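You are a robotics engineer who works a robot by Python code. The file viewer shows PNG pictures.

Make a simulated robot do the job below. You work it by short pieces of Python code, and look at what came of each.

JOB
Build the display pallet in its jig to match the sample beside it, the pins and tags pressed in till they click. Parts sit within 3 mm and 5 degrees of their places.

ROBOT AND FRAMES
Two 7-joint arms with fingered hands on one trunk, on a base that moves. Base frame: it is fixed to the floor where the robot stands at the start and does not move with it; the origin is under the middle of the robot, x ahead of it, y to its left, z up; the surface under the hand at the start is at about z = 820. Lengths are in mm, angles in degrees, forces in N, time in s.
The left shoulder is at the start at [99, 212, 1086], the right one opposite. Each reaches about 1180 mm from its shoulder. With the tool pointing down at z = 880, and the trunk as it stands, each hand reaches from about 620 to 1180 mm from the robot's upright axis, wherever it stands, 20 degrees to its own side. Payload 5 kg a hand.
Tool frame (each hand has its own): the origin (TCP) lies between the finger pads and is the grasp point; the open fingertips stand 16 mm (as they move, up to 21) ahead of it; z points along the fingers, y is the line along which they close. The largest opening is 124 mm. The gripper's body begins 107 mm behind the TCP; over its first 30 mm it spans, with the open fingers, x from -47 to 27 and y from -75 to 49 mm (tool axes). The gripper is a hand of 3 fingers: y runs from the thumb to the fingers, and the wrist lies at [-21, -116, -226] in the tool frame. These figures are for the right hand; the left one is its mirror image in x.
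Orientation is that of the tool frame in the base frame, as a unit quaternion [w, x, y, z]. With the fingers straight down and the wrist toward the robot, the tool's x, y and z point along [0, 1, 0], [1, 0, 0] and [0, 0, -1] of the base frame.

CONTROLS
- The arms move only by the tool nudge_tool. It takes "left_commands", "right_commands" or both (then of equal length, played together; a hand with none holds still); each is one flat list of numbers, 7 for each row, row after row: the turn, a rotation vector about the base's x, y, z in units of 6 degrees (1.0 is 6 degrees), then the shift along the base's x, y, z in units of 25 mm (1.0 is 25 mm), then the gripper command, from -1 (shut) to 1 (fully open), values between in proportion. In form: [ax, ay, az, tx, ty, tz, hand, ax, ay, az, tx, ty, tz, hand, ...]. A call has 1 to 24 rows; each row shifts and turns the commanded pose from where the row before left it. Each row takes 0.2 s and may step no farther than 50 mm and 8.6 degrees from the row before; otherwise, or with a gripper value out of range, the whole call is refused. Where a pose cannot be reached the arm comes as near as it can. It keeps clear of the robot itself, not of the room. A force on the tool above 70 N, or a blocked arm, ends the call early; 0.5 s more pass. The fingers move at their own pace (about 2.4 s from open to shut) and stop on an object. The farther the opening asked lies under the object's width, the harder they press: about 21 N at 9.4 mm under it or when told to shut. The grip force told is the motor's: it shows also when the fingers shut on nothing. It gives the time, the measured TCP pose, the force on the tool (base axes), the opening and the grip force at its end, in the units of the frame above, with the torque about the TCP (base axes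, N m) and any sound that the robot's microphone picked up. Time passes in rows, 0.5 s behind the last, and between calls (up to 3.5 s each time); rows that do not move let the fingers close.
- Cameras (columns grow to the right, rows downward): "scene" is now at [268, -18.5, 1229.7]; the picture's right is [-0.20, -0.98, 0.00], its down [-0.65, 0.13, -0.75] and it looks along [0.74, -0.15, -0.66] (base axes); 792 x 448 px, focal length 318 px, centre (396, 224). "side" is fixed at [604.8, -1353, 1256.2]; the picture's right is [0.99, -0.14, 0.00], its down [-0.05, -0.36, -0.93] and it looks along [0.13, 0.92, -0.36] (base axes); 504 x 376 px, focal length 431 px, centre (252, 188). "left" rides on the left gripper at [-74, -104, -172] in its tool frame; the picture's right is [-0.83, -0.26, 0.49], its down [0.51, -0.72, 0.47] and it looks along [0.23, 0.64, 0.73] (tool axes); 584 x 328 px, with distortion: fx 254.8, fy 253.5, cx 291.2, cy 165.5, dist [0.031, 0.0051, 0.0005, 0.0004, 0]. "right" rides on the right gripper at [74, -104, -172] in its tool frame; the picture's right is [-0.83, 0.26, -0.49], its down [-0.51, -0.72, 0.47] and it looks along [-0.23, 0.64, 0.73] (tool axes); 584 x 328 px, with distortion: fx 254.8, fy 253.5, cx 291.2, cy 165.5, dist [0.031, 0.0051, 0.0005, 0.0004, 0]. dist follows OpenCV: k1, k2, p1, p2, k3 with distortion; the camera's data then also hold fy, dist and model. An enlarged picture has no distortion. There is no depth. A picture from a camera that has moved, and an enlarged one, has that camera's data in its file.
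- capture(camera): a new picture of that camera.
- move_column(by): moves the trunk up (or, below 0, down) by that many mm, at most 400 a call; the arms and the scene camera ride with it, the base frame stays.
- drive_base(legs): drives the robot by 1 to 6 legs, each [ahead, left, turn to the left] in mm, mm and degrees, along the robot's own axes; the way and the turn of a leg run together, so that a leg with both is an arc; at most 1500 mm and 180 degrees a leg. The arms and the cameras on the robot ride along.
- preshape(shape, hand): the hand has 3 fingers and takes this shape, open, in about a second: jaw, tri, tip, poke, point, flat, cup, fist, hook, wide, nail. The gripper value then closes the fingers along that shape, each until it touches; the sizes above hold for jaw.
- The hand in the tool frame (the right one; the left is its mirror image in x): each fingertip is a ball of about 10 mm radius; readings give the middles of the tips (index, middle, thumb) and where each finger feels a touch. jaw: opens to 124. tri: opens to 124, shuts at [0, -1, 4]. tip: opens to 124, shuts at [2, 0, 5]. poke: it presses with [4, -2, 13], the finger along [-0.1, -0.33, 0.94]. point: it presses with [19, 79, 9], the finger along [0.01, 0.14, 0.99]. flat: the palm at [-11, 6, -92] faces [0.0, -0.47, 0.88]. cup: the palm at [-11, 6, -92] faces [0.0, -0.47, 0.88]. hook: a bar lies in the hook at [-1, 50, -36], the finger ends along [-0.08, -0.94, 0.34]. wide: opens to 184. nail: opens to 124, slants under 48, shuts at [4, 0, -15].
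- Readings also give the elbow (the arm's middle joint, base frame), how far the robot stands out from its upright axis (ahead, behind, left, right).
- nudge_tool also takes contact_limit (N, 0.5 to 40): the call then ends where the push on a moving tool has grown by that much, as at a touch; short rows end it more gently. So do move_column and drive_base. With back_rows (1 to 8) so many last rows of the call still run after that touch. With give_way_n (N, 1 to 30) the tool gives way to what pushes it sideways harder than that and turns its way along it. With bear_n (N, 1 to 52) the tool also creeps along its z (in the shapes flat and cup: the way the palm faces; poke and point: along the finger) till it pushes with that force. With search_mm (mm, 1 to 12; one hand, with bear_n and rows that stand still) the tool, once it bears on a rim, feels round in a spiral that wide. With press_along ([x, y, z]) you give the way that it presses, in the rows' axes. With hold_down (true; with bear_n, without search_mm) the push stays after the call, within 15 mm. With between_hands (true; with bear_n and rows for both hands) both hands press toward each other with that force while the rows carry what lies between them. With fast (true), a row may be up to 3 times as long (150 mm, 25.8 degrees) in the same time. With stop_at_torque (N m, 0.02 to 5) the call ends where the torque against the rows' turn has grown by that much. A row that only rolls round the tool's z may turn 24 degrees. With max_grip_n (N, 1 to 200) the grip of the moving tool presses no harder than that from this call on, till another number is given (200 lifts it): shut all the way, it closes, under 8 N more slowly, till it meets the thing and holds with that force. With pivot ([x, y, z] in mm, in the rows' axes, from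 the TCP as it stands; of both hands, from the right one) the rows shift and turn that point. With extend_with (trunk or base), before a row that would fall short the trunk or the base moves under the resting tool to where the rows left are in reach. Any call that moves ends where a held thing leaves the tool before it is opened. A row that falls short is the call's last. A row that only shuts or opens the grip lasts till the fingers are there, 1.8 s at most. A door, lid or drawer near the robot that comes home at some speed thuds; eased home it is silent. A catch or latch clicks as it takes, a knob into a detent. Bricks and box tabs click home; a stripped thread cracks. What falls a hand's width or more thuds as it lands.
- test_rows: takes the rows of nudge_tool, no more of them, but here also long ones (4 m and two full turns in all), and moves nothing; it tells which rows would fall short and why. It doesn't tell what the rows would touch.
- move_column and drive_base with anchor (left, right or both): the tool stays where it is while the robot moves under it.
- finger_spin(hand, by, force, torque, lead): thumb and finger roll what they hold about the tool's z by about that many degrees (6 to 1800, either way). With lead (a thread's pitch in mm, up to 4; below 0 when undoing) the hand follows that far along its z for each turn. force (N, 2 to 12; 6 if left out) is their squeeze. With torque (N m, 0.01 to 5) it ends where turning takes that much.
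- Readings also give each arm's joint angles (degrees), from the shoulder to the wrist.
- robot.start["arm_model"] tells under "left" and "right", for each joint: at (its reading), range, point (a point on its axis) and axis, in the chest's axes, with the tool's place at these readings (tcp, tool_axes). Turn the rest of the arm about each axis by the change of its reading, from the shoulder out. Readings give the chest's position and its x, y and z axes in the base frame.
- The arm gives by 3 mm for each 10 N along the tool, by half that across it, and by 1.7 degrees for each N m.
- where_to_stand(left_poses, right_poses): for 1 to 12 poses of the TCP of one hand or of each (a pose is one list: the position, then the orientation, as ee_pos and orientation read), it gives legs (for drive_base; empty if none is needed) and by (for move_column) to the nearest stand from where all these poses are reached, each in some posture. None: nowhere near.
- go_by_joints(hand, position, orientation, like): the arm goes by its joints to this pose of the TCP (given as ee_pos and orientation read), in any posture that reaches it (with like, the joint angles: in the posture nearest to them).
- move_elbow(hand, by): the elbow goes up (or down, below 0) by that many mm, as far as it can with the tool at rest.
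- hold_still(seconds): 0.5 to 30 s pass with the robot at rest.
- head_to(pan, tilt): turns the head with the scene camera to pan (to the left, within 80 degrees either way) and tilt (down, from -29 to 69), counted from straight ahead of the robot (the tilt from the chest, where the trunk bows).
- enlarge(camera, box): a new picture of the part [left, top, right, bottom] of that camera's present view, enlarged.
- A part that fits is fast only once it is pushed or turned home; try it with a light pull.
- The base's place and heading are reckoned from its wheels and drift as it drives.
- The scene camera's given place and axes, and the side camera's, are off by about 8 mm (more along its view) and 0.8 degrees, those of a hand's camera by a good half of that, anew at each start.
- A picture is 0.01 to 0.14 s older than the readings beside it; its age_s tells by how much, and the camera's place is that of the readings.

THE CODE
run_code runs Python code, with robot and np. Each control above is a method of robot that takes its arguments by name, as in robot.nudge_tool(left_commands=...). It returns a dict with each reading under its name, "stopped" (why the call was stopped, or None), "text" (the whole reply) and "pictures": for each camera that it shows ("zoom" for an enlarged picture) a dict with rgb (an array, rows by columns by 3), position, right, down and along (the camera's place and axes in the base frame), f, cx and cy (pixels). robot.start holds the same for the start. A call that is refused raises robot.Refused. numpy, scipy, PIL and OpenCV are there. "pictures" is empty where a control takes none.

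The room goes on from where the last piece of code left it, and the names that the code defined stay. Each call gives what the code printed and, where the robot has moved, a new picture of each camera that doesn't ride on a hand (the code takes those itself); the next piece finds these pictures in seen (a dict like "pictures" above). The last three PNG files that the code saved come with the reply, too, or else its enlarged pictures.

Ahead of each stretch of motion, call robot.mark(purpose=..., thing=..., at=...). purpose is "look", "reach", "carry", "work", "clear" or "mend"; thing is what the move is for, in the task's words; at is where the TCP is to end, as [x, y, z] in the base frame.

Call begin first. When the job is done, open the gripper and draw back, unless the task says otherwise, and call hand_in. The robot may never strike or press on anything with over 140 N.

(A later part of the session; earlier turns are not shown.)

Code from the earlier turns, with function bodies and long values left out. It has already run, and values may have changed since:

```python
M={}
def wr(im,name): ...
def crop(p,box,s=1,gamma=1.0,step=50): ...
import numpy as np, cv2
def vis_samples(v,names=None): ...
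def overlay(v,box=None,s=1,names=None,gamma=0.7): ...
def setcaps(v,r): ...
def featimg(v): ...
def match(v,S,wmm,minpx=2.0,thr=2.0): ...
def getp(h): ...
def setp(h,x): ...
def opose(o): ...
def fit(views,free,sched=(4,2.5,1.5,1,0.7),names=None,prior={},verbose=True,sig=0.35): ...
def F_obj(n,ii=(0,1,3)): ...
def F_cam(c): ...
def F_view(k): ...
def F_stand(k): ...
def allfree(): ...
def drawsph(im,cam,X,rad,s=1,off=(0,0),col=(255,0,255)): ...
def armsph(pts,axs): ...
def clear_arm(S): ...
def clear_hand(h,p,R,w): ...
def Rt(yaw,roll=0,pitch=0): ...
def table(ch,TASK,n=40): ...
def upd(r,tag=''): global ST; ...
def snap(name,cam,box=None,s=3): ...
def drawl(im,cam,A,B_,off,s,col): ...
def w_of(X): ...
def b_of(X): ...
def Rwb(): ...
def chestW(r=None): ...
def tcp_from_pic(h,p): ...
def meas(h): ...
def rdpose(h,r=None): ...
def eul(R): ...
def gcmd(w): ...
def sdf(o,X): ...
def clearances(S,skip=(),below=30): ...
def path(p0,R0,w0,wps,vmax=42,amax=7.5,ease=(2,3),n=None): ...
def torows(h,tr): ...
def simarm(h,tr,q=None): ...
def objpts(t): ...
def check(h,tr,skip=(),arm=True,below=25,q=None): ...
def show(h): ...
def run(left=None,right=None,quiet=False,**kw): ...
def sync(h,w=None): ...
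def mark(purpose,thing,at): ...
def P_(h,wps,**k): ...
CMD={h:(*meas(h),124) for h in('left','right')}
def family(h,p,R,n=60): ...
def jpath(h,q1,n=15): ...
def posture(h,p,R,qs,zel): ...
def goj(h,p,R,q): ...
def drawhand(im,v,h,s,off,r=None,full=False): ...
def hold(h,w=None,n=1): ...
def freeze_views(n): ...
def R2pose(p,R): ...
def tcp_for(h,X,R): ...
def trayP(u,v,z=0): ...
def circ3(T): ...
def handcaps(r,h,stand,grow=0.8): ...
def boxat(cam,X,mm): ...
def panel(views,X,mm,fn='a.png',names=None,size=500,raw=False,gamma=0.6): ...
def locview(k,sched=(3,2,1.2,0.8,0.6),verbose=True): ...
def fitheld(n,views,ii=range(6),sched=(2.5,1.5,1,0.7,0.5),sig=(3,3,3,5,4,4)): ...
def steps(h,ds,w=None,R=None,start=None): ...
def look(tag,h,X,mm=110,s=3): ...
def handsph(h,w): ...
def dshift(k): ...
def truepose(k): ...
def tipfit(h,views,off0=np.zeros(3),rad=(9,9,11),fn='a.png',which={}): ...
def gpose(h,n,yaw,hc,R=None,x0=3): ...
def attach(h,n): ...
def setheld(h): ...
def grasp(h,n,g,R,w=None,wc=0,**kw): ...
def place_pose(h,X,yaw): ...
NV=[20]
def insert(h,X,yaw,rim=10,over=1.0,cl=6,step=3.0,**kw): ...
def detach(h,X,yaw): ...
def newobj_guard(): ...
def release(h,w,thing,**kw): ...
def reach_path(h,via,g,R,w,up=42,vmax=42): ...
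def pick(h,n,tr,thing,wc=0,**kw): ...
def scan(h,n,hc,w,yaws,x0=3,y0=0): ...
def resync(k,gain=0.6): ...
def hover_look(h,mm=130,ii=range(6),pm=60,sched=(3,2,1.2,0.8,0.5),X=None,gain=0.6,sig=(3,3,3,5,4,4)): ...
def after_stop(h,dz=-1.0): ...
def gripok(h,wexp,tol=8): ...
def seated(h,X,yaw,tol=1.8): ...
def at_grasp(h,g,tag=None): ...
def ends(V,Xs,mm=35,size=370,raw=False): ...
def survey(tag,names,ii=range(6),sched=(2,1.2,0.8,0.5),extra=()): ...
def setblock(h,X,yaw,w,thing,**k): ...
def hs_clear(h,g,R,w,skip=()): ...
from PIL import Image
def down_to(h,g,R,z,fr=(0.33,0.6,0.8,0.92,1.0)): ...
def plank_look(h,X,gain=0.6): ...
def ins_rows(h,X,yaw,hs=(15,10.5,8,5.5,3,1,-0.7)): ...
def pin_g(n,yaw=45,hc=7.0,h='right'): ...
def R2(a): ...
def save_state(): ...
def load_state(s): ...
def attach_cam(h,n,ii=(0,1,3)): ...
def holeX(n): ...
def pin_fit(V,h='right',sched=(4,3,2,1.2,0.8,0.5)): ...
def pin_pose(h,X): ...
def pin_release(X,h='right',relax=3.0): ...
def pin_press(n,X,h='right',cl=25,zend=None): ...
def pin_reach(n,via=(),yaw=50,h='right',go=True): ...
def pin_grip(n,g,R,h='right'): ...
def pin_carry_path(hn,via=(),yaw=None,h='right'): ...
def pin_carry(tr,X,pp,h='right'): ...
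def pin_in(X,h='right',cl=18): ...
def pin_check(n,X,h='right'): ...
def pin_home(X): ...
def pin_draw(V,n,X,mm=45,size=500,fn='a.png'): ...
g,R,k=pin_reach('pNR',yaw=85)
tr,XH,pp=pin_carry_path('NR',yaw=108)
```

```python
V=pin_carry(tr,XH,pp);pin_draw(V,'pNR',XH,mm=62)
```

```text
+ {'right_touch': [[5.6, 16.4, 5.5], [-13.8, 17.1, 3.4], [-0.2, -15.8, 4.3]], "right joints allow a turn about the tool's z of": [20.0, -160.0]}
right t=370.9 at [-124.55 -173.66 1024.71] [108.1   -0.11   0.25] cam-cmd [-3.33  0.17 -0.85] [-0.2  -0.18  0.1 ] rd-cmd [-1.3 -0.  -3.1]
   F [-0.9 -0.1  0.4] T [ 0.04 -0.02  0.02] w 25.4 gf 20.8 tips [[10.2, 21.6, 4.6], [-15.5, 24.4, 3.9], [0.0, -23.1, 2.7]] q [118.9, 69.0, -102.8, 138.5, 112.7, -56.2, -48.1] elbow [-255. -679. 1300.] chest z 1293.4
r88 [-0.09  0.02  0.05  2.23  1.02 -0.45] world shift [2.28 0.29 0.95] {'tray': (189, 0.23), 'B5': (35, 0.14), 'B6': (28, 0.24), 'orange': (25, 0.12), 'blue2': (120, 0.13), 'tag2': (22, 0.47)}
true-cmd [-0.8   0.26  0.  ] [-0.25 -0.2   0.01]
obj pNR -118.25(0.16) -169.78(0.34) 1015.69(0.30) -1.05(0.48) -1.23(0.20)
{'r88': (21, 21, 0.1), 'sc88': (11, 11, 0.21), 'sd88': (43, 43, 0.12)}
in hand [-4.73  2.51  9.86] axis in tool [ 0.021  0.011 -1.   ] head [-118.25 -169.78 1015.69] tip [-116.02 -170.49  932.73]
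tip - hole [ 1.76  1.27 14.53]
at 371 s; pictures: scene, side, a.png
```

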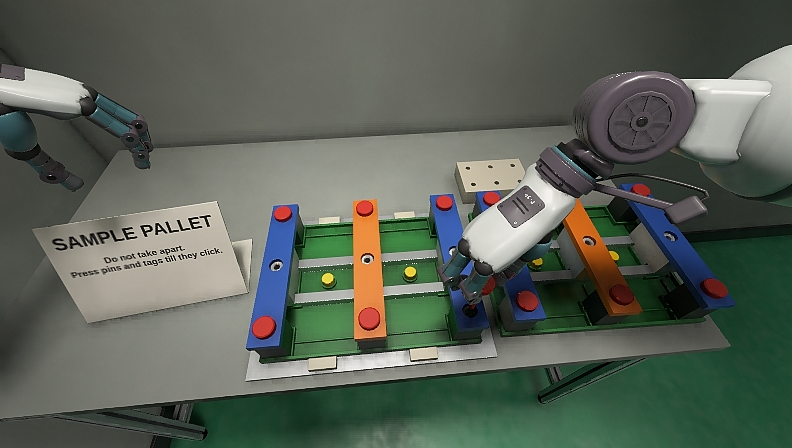

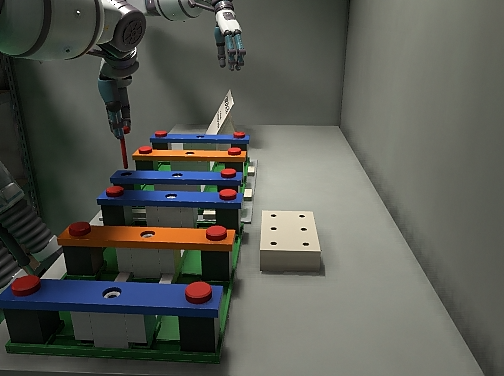

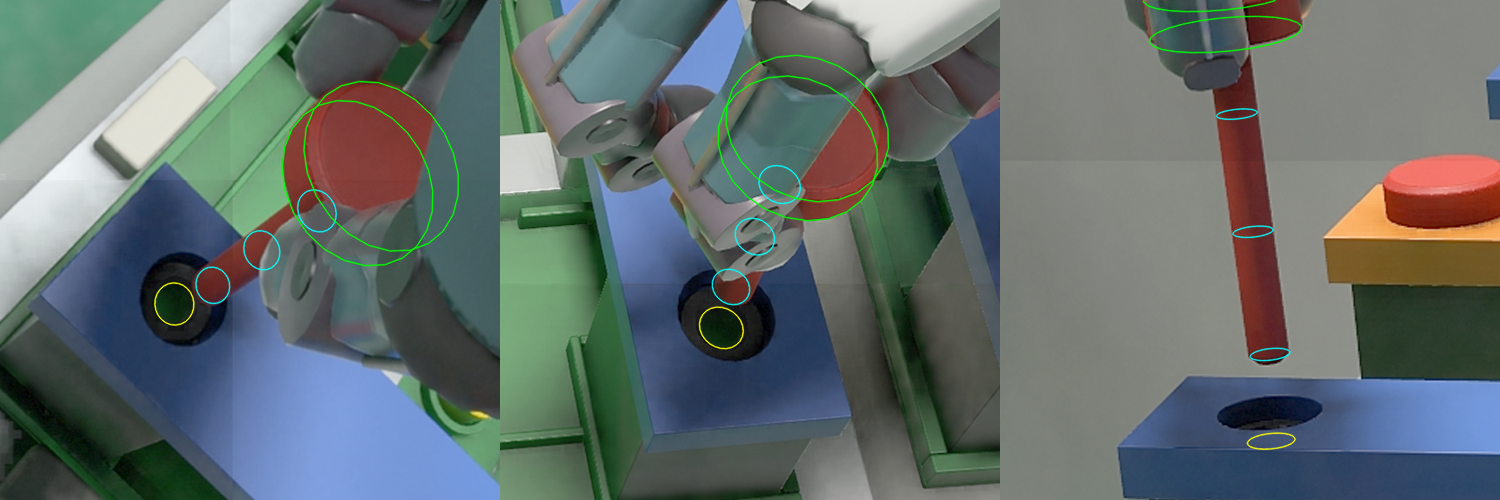

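```python
XH=XH+[0.3,-0.2,0]
r=pin_home(XH)
```

```text
+ {'right_touch': [[4.6, 16.1, 5.6], [-12.2, 18.4, 3.5], [0.2, -15.9, 4.4]], "right joints allow a turn about the tool's z of": [30.0, -180.0]}
right t=375.9 at [-122.56 -174.7   938.17] [108.18   1.15  -0.91] cam-cmd [-1.58  1.14  3.04] [0.27 0.04 0.18] rd-cmd [-0.3  0.8  0.9]
   F [-0.4 -0.3  7.2] T [ 0.05  0.01 -0.02] w 25.4 gf 21.2 tips [[9.4, 20.6, 4.5], [-14.7, 23.9, 3.8], [-1.0, -23.7, 3.5]] q [109.3, 67.3, -106.9, 134.5, 106.1, -50.7, -53.0] elbow [-246. -669. 1267.] chest z 1297.4
head over seat 10.0
  + {"right joints allow a turn about the tool's z of": [30.0, -170.0]}
right t=380.5 at [-121.86 -175.83  959.93] [108.15  -0.05  -0.25] cam-cmd [-1.51 -1.37 -1.87] [0.25 0.03 0.15] rd-cmd [-0.3 -0.4 -2.1]
   F [ 0.   0.3 -0.5] T [-0.04 -0.01  0.04] w 0.2 gf 21.3 tips [[7.6, 5.1, 4.3], [-14.6, 3.4, 3.6], [-0.1, -7.4, 2.3]] q [113.0, 68.1, -106.9, 136.4, 106.8, -51.5, -51.3] elbow [-249. -672. 1277.] chest z 1295.0
  + {"right joints allow a turn about the tool's z of": [30.0, -170.0], 'heard': 'snap', 'stopped in row 11 (right hand)': "the force on the tool changed by as much as was asked; the commanded pose now lies on the row's line, as far along as the tool got"}
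STOPPED stopped in row 11 (right hand): the force on the tool changed by as much as was asked; the commanded pose now lies on the row's line, as far along as the tool got
right t=383.3 at [-119.93 -174.08  945.51] [108.02   0.06  -0.26] cam-cmd [ 0.42  0.39 10.71] [0.23 0.14 0.02] rd-cmd [ 0.9  0.9 10. ]
   F [1.  0.2 2.6] T [-0.01  0.03  0.03] w 0.2 gf 20.9 tips [[9.5, 3.9, 3.9], [-15.0, 1.9, 2.5], [-1.2, -5.6, 1.5]] q [110.9, 67.4, -106.7, 135.6, 105.3, -50.7, -51.5] elbow [-242. -667. 1268.] chest z 1294.8
heard: snap tcp z 945.5 946.9 expected 945.5
r89 [-0.05 -0.1   0.05  2.08  0.22  0.13] world shift [1.64 1.01 0.83] {'tray': (128, 0.18), 'B5': (37, 0.3), 'blue2': (92, 0.12), 'sP1': (22, 0.17)}
true-cmd [ 1.92  1.09 -0.11]
obj pNR -118.18(0.15) -171.74(0.22) 918.21(0.21)
{'r89': (21, 21, 0.1), 'sc89': (9, 9, 0.07), 'sd89': (28, 28, 0.08)}
at 383 s; pictures: scene, side, a.png
```

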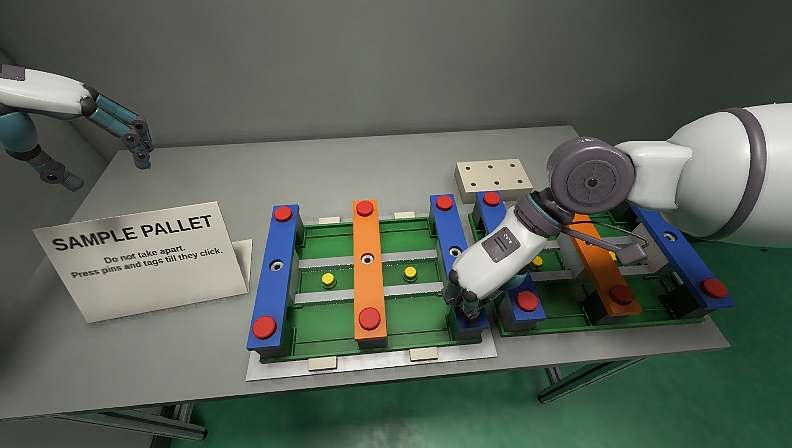

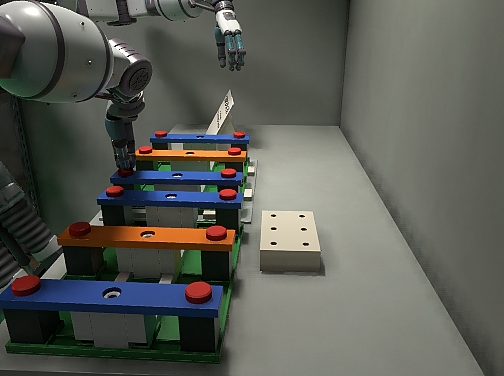

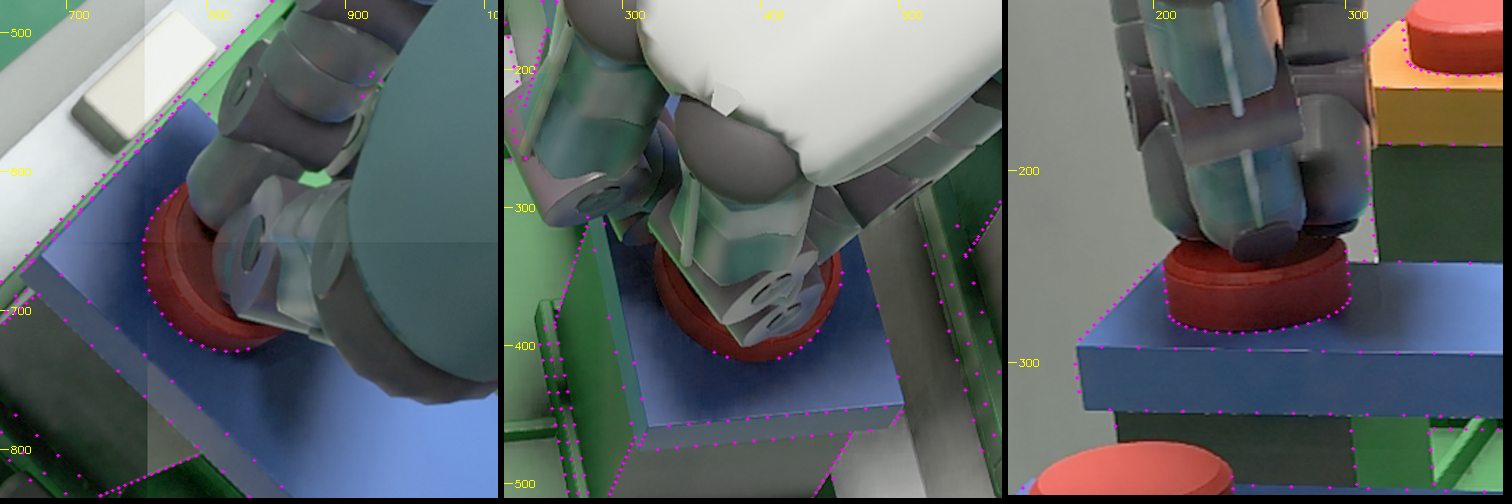

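```python
p0,R0,_=CMD['right'];pe=np.array([70,-350,1110.])
tr=P_('right',[(p0+[0,0,40],R0,0),(np.array([-70,-215,1050.]),Rt(100),124),(pe,Rt(75),124)],ease=(2,2.5))
check('right',tr)
mark('clear','display pallet',pe)
pl,Rl,_=CMD['left']
r=run(right=tr,left=[(pl,Rl,124)]*len(tr))
NV[0]+=1
names=['tray','B1','B2','B3','B4','B5','B6','G1','G2','G3','blue1','orange','blue2','rail1','rail2','tag1','tag2','pFL','pNL','pFM','pNM','pFR','pNR']
V=survey(str(NV[0]),names[1:])
wr(overlay(M[V[0]]),'a.png')
snap('fin','scene',[200,130,760,400],3);wr(crop(M['fin'],None,1,0.8,0),'b.png') if False else Image.fromarray(M['fin']['rgb']).save('b.png')
```

```text
right 11 rows; hand {'pNR': 3.9, 'blue2': 15.8, 'B5': 23.7} end width 91
  arm {} err 0.1 q [125.  77. -98. 113. 119. -64. -44.] elbow [-317. -699. 1312.]
  other arm 470
  test: every row is in reach
  + {"left joints allow a turn about the tool's z of": [150.0, -180.0], "right joints allow a turn about the tool's z of": [190.0, -150.0]}
left t=385.9 at [  70.93  369.23 1111.98] [-59.93  -0.12   0.01] cam-cmd [ 0.93 -0.77  1.98] [-0.05  0.11  0.07] rd-cmd [-0.4  0.3 -2.6]
   F [0.1 0.1 0.2] T [ 0.02  0.01 -0.02] w 123.3 gf 0.1 tips [[-8.8, 71.4, 3.8], [16.4, 70.0, 5.1], [-0.3, -72.6, 1.9]] q [99.2, 83.8, -69.3, 112.0, 111.8, -66.0, -35.1] elbow [-374.  652. 1279.] chest z 1293.2
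right t=385.9 at [  67.99 -352.01 1106.75] [75.16 -0.19 -0.27] cam-cmd [-2.01 -2.01 -3.25] [ 0.22 -0.25  0.16] rd-cmd [-1.9 -2.1 -4.7]
   F [ 0.4 -0.2 -0.9] T [-0.03 -0.02  0.02] w 117.1 gf 0.1 tips [[9.2, 70.2, 3.9], [-15.8, 71.9, 4.9], [0.1, -71.4, 1.4]] q [123.6, 77.2, -96.6, 113.2, 118.8, -64.3, -44.5] elbow [-319. -698. 1310.] chest z 1293.2
B1 in tray [-119.4   170.56    0.42] yaw -0.29 tilt [-0.23  0.14] {'sc': (43, 0.12), 'sd': (28, 0.08)}
B2 in tray [120.59 170.4    0.17] yaw 0.31 tilt [-0.09 -0.03] {'sc': (29, 0.02), 'sd': (42, 0.06)}
B3 in tray [-119.83   -0.04    0.73] yaw 0.25 tilt [-0.31 -0.04] {'sc': (27, 0.18), 'sd': (22, 0.08)}
B4 in tray [ 120.75 -169.87   -0.03] yaw 0.17 tilt [ 0.11 -0.18] {'sc': (29, 0.05), 'sd': (24, 0.06)}
B5 in tray [-119.52 -170.49    0.17] yaw 0.05 tilt [0.09 0.01] {'sc': (41, 0.05), 'sd': (21, 0.05)}
B6 in tray [120.29  -0.32   0.39] yaw -0.11 tilt [-0.09 -0.33] {'sd': (43, 0.05)}
G1 in tray [  0.74 170.13   0.35] yaw 0.01 tilt [-0.04  0.11] {'sc': (49, 0.11), 'sd': (43, 0.13)}
G2 in tray [   0.71 -170.27    0.16] yaw -0.07 tilt [0.13 0.1 ] {'sc': (50, 0.12), 'sd': (37, 0.07)}
G3 in tray [-0.05  1.17  0.17] yaw -1.31 tilt [0.16 0.03] {'sd': (34, 0.09)}
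blue1 in tray [  0.98 170.05  70.34] yaw 0.02 tilt [0.18 0.04] {'sc': (195, 0.14), 'sd': (185, 0.1)}
orange in tray [ 0.18 -0.41 70.37] yaw -0.01 tilt [0.38 0.04] {'sc': (155, 0.09), 'sd': (185, 0.12)}
blue2 in tray [   1.18 -170.22   70.35] yaw 0.03 tilt [-0.37 -0.04] {'sc': (194, 0.06), 'sd': (185, 0.1)}
rail1 in tray [39.56  0.57 -0.19] yaw 0.02 tilt [-0.04 -0.19] {'sc': (77, 0.18), 'sd': (27, 0.09)}
rail2 in tray [-38.81  -0.89  -0.35] yaw 0.05 tilt [ 0.   -0.41] {'sc': (76, 0.15)}
tag1 in tray [-0.09 84.94  1.14] yaw -0.18 tilt [ 0.36 -0.57] {'sc': (52, 0.09)}
tag2 in tray [ -0.1  -84.89   1.21] yaw -0.18 tilt [ 0.   -0.26] {'sc': (53, 0.12)}
pFL in tray [ 120.3  -169.74   83.59] yaw -0.18 tilt [-0.29 -0.14] {'sc': (28, 0.06), 'sd': (28, 0.07)}
pNL in tray [119.91   0.32  83.88] yaw -0.18 tilt [-0.48 -0.17] {'sc': (28, 0.12), 'sd': (28, 0.14)}
pFM in tray [120.29 170.3   83.57] yaw -0.18 tilt [-0.72 -0.33] {'sc': (28, 0.13), 'sd': (28, 0.15)}
pNM in tray [-119.87  170.05   83.72] yaw -0.18 tilt [-0.54  0.09] {'sc': (30, 0.12), 'sd': (28, 0.07)}
pFR in tray [-120.63   -0.1    83.99] yaw -0.18 tilt [-0.41  0.01] {'sc': (48, 0.11), 'sd': (28, 0.08)}
pNR in tray [-120.15 -170.03   83.7 ] yaw -0.18 tilt [0.04 0.13] {'sc': (48, 0.16), 'sd': (28, 0.06)}
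at 396 s; pictures: scene, side, a.png, b.png
```

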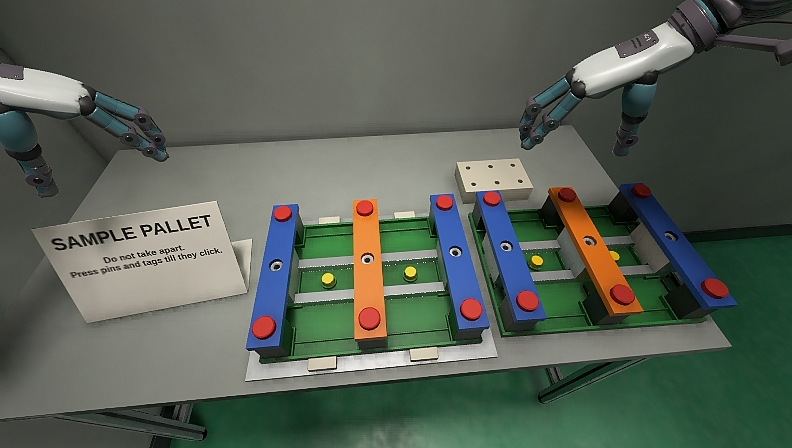

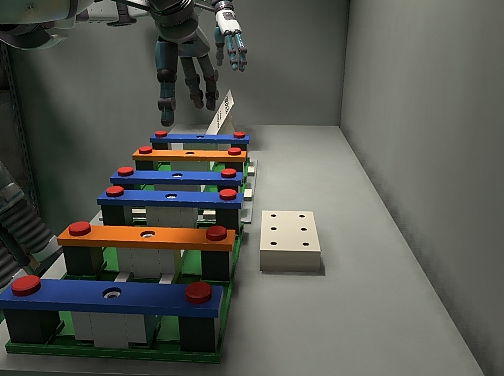

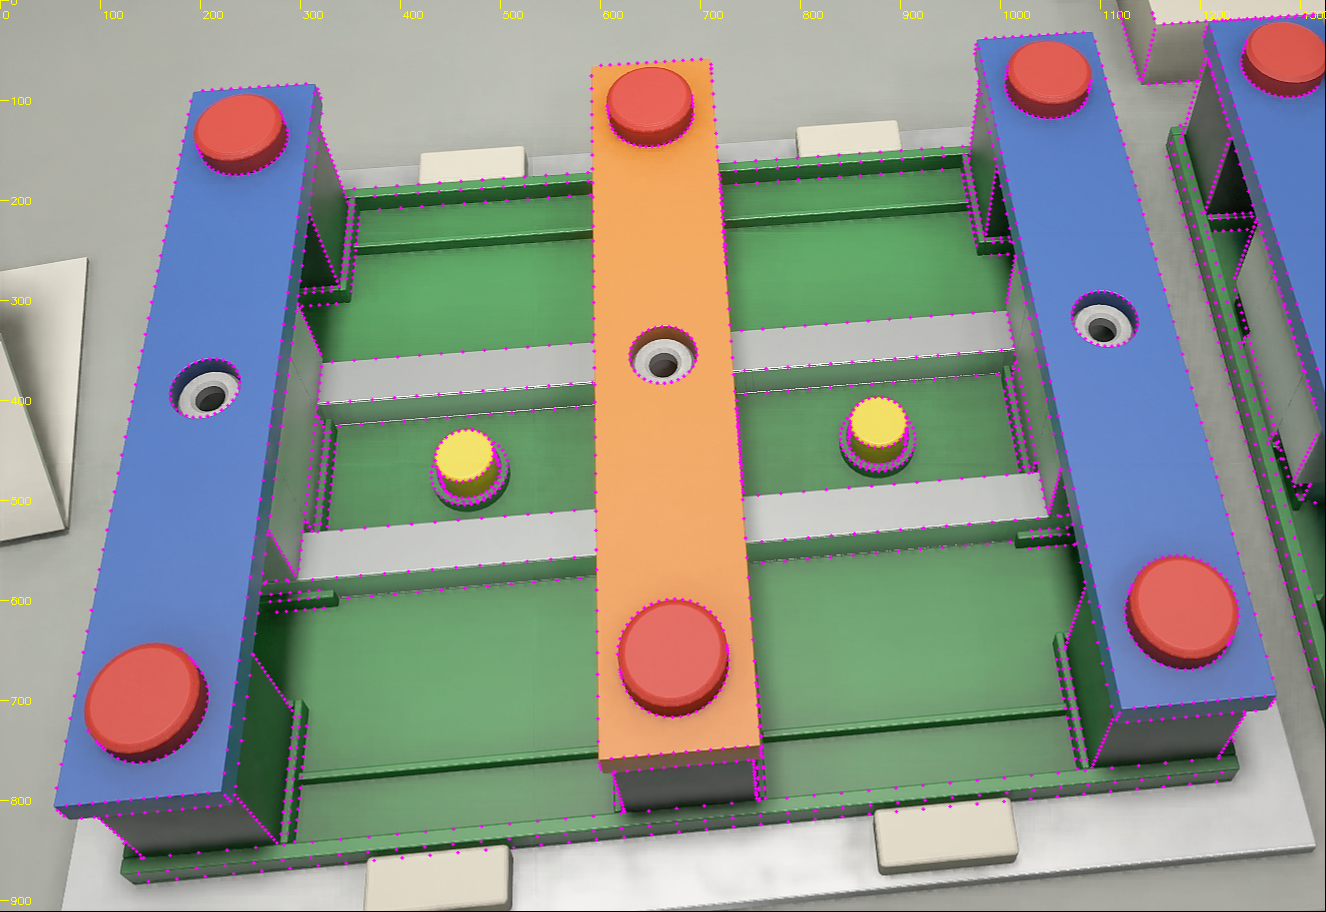

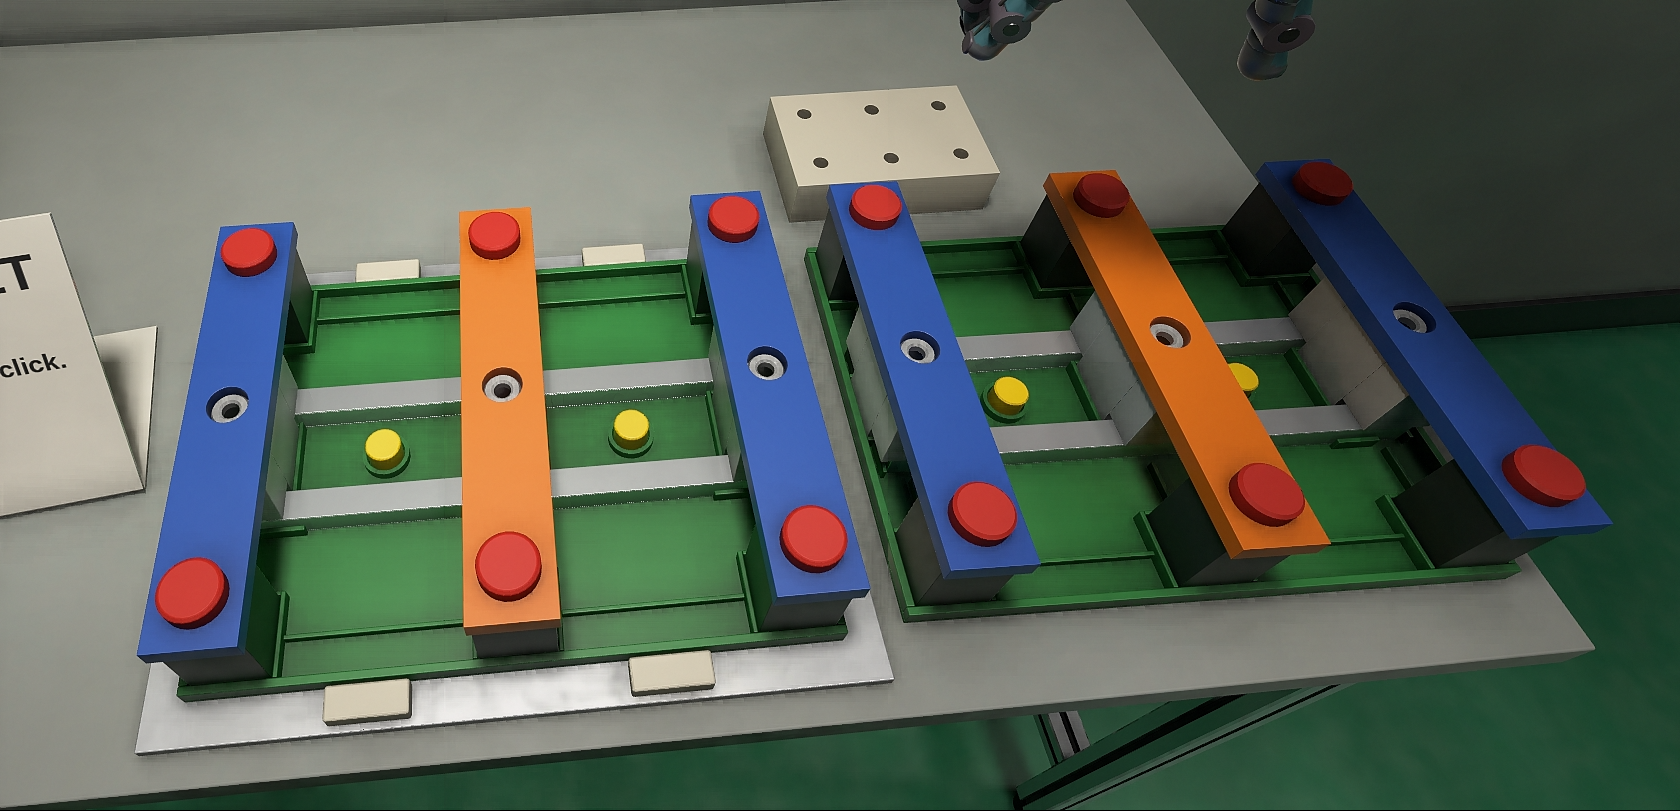

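```python
snap('fl','left',None,2);Image.fromarray(M['fl']['rgb']).save('a.png')
snap('fs','scene',None,2);locview('fs');wr(overlay(M['fs']),'b.png')
r_=robot.enlarge(camera='side',box=[0,90,330,370]);Image.fromarray(r_['pictures']['zoom']['rgb']).save('c.png')
```

```text
fs [ 0.03  0.02 -0.01  0.09  0.27  0.26] world shift [-0.05 -0.08 -0.37] {'tray': (632, 0.23), 'B1': (43, 0.13), 'B2': (30, 0.06), 'B3': (28, 0.25), 'B4': (29, 0.07), 'B5': (40, 0.14), 'G1': (54, 0.13), 'G2': (55, 0.2), 'blue1': (195, 0.11), 'orange': (155, 0.1), 'blue2': (191, 0.07), 'rail1': (77, 0.19), 'rail2': (76, 0.11), 'tag1': (54, 0.46), 'tag2': (54, 0.45), 'pNL': (28, 0.1), 'pNM': (30, 0.06), 'pNR': (48, 0.18), 'pFL': (28, 0.09), 'pFM': (28, 0.08), 'pFR': (48, 0.11), 'holder': (216, 0.09), 'sP1': (195, 0.12), 'spF1': (28, 0.1), 'spN1': (30, 0.08), 'sP2': (163, 0.14), 'spF2': (28, 0.08), 'spN2': (28, 0.08), 'sP3': (160, 0.14), 'spF3': (28, 0.15), 'spN3': (28, 0.07), 'sT1': (54, 0.26), 'sT2': (21, 0.2)}
at 408 s; pictures: a.png, b.png, c.png
```

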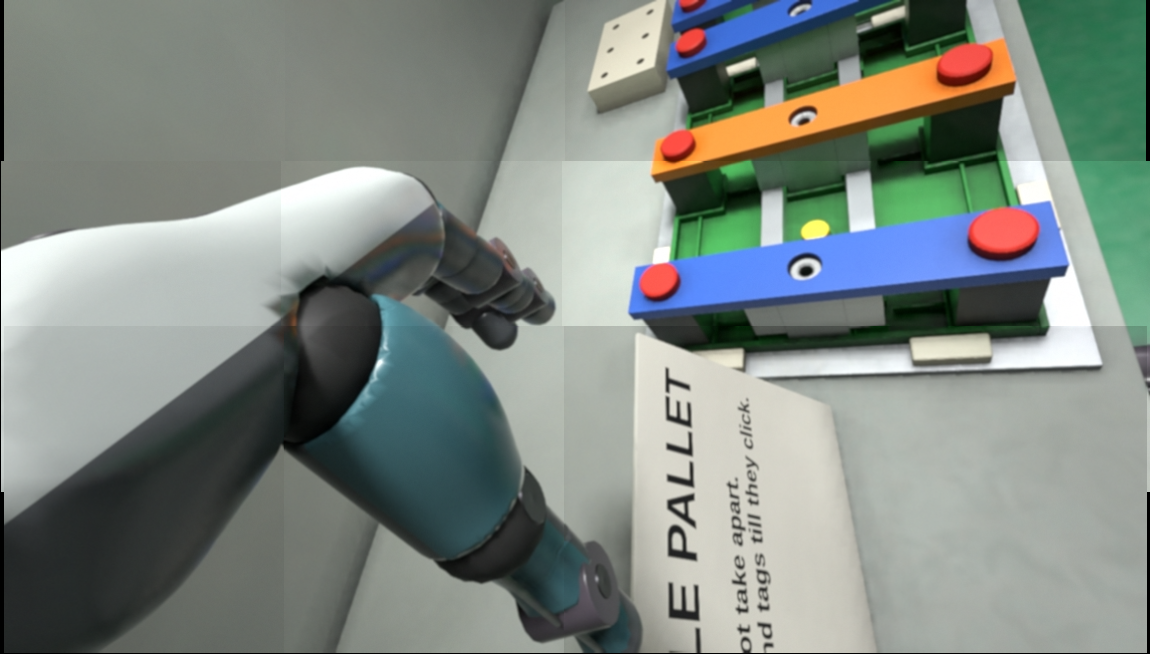

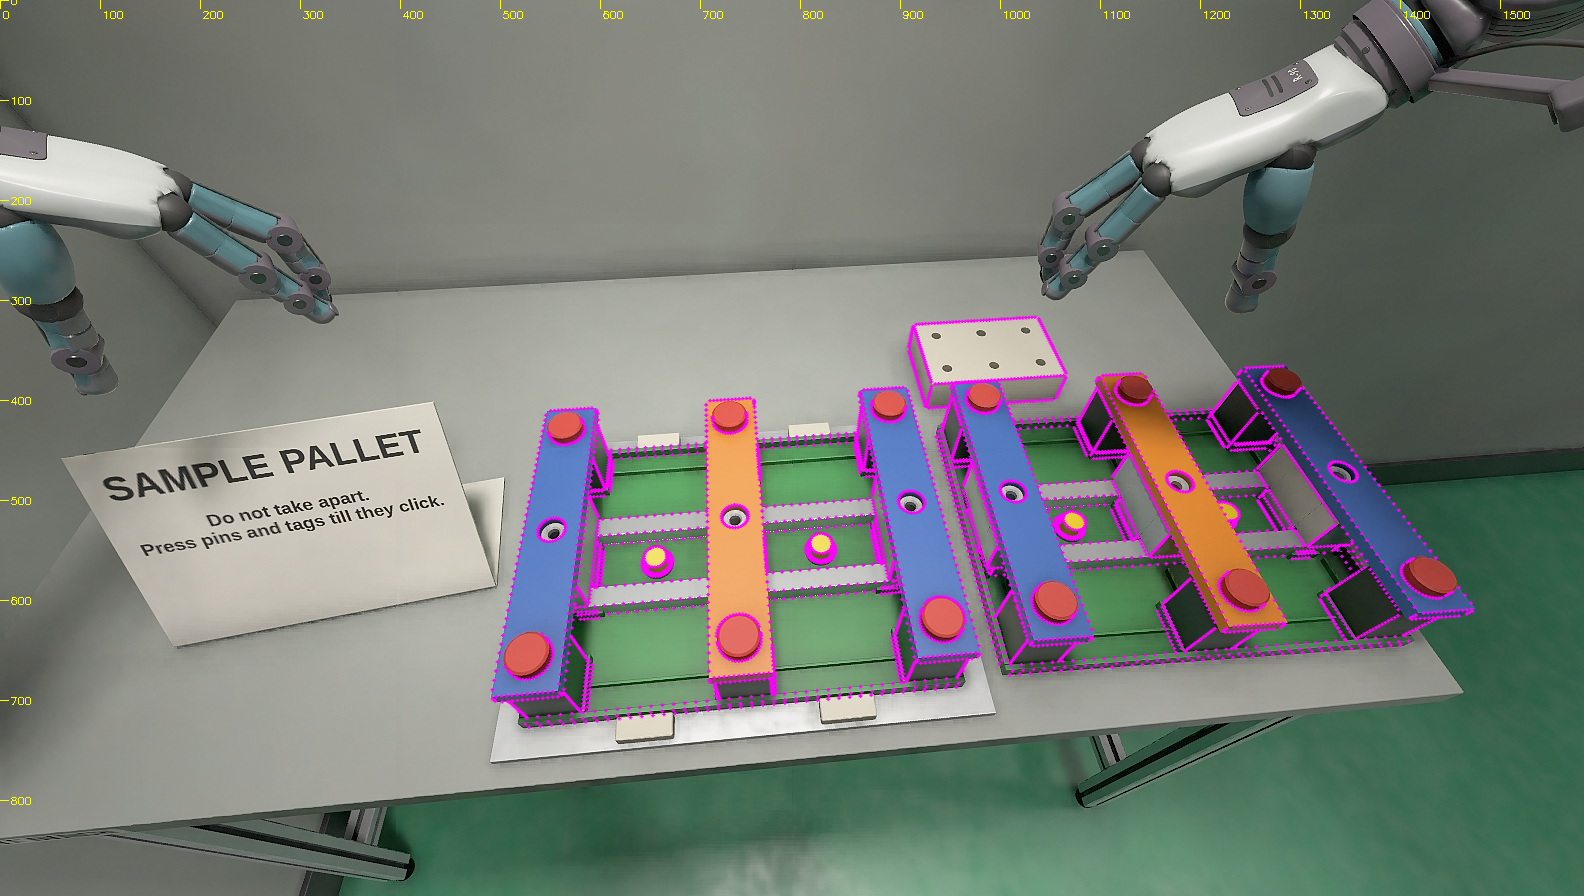

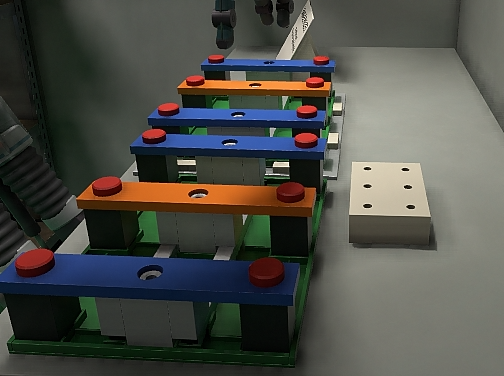

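Request:
hand_in()

```text
Handed in.
```

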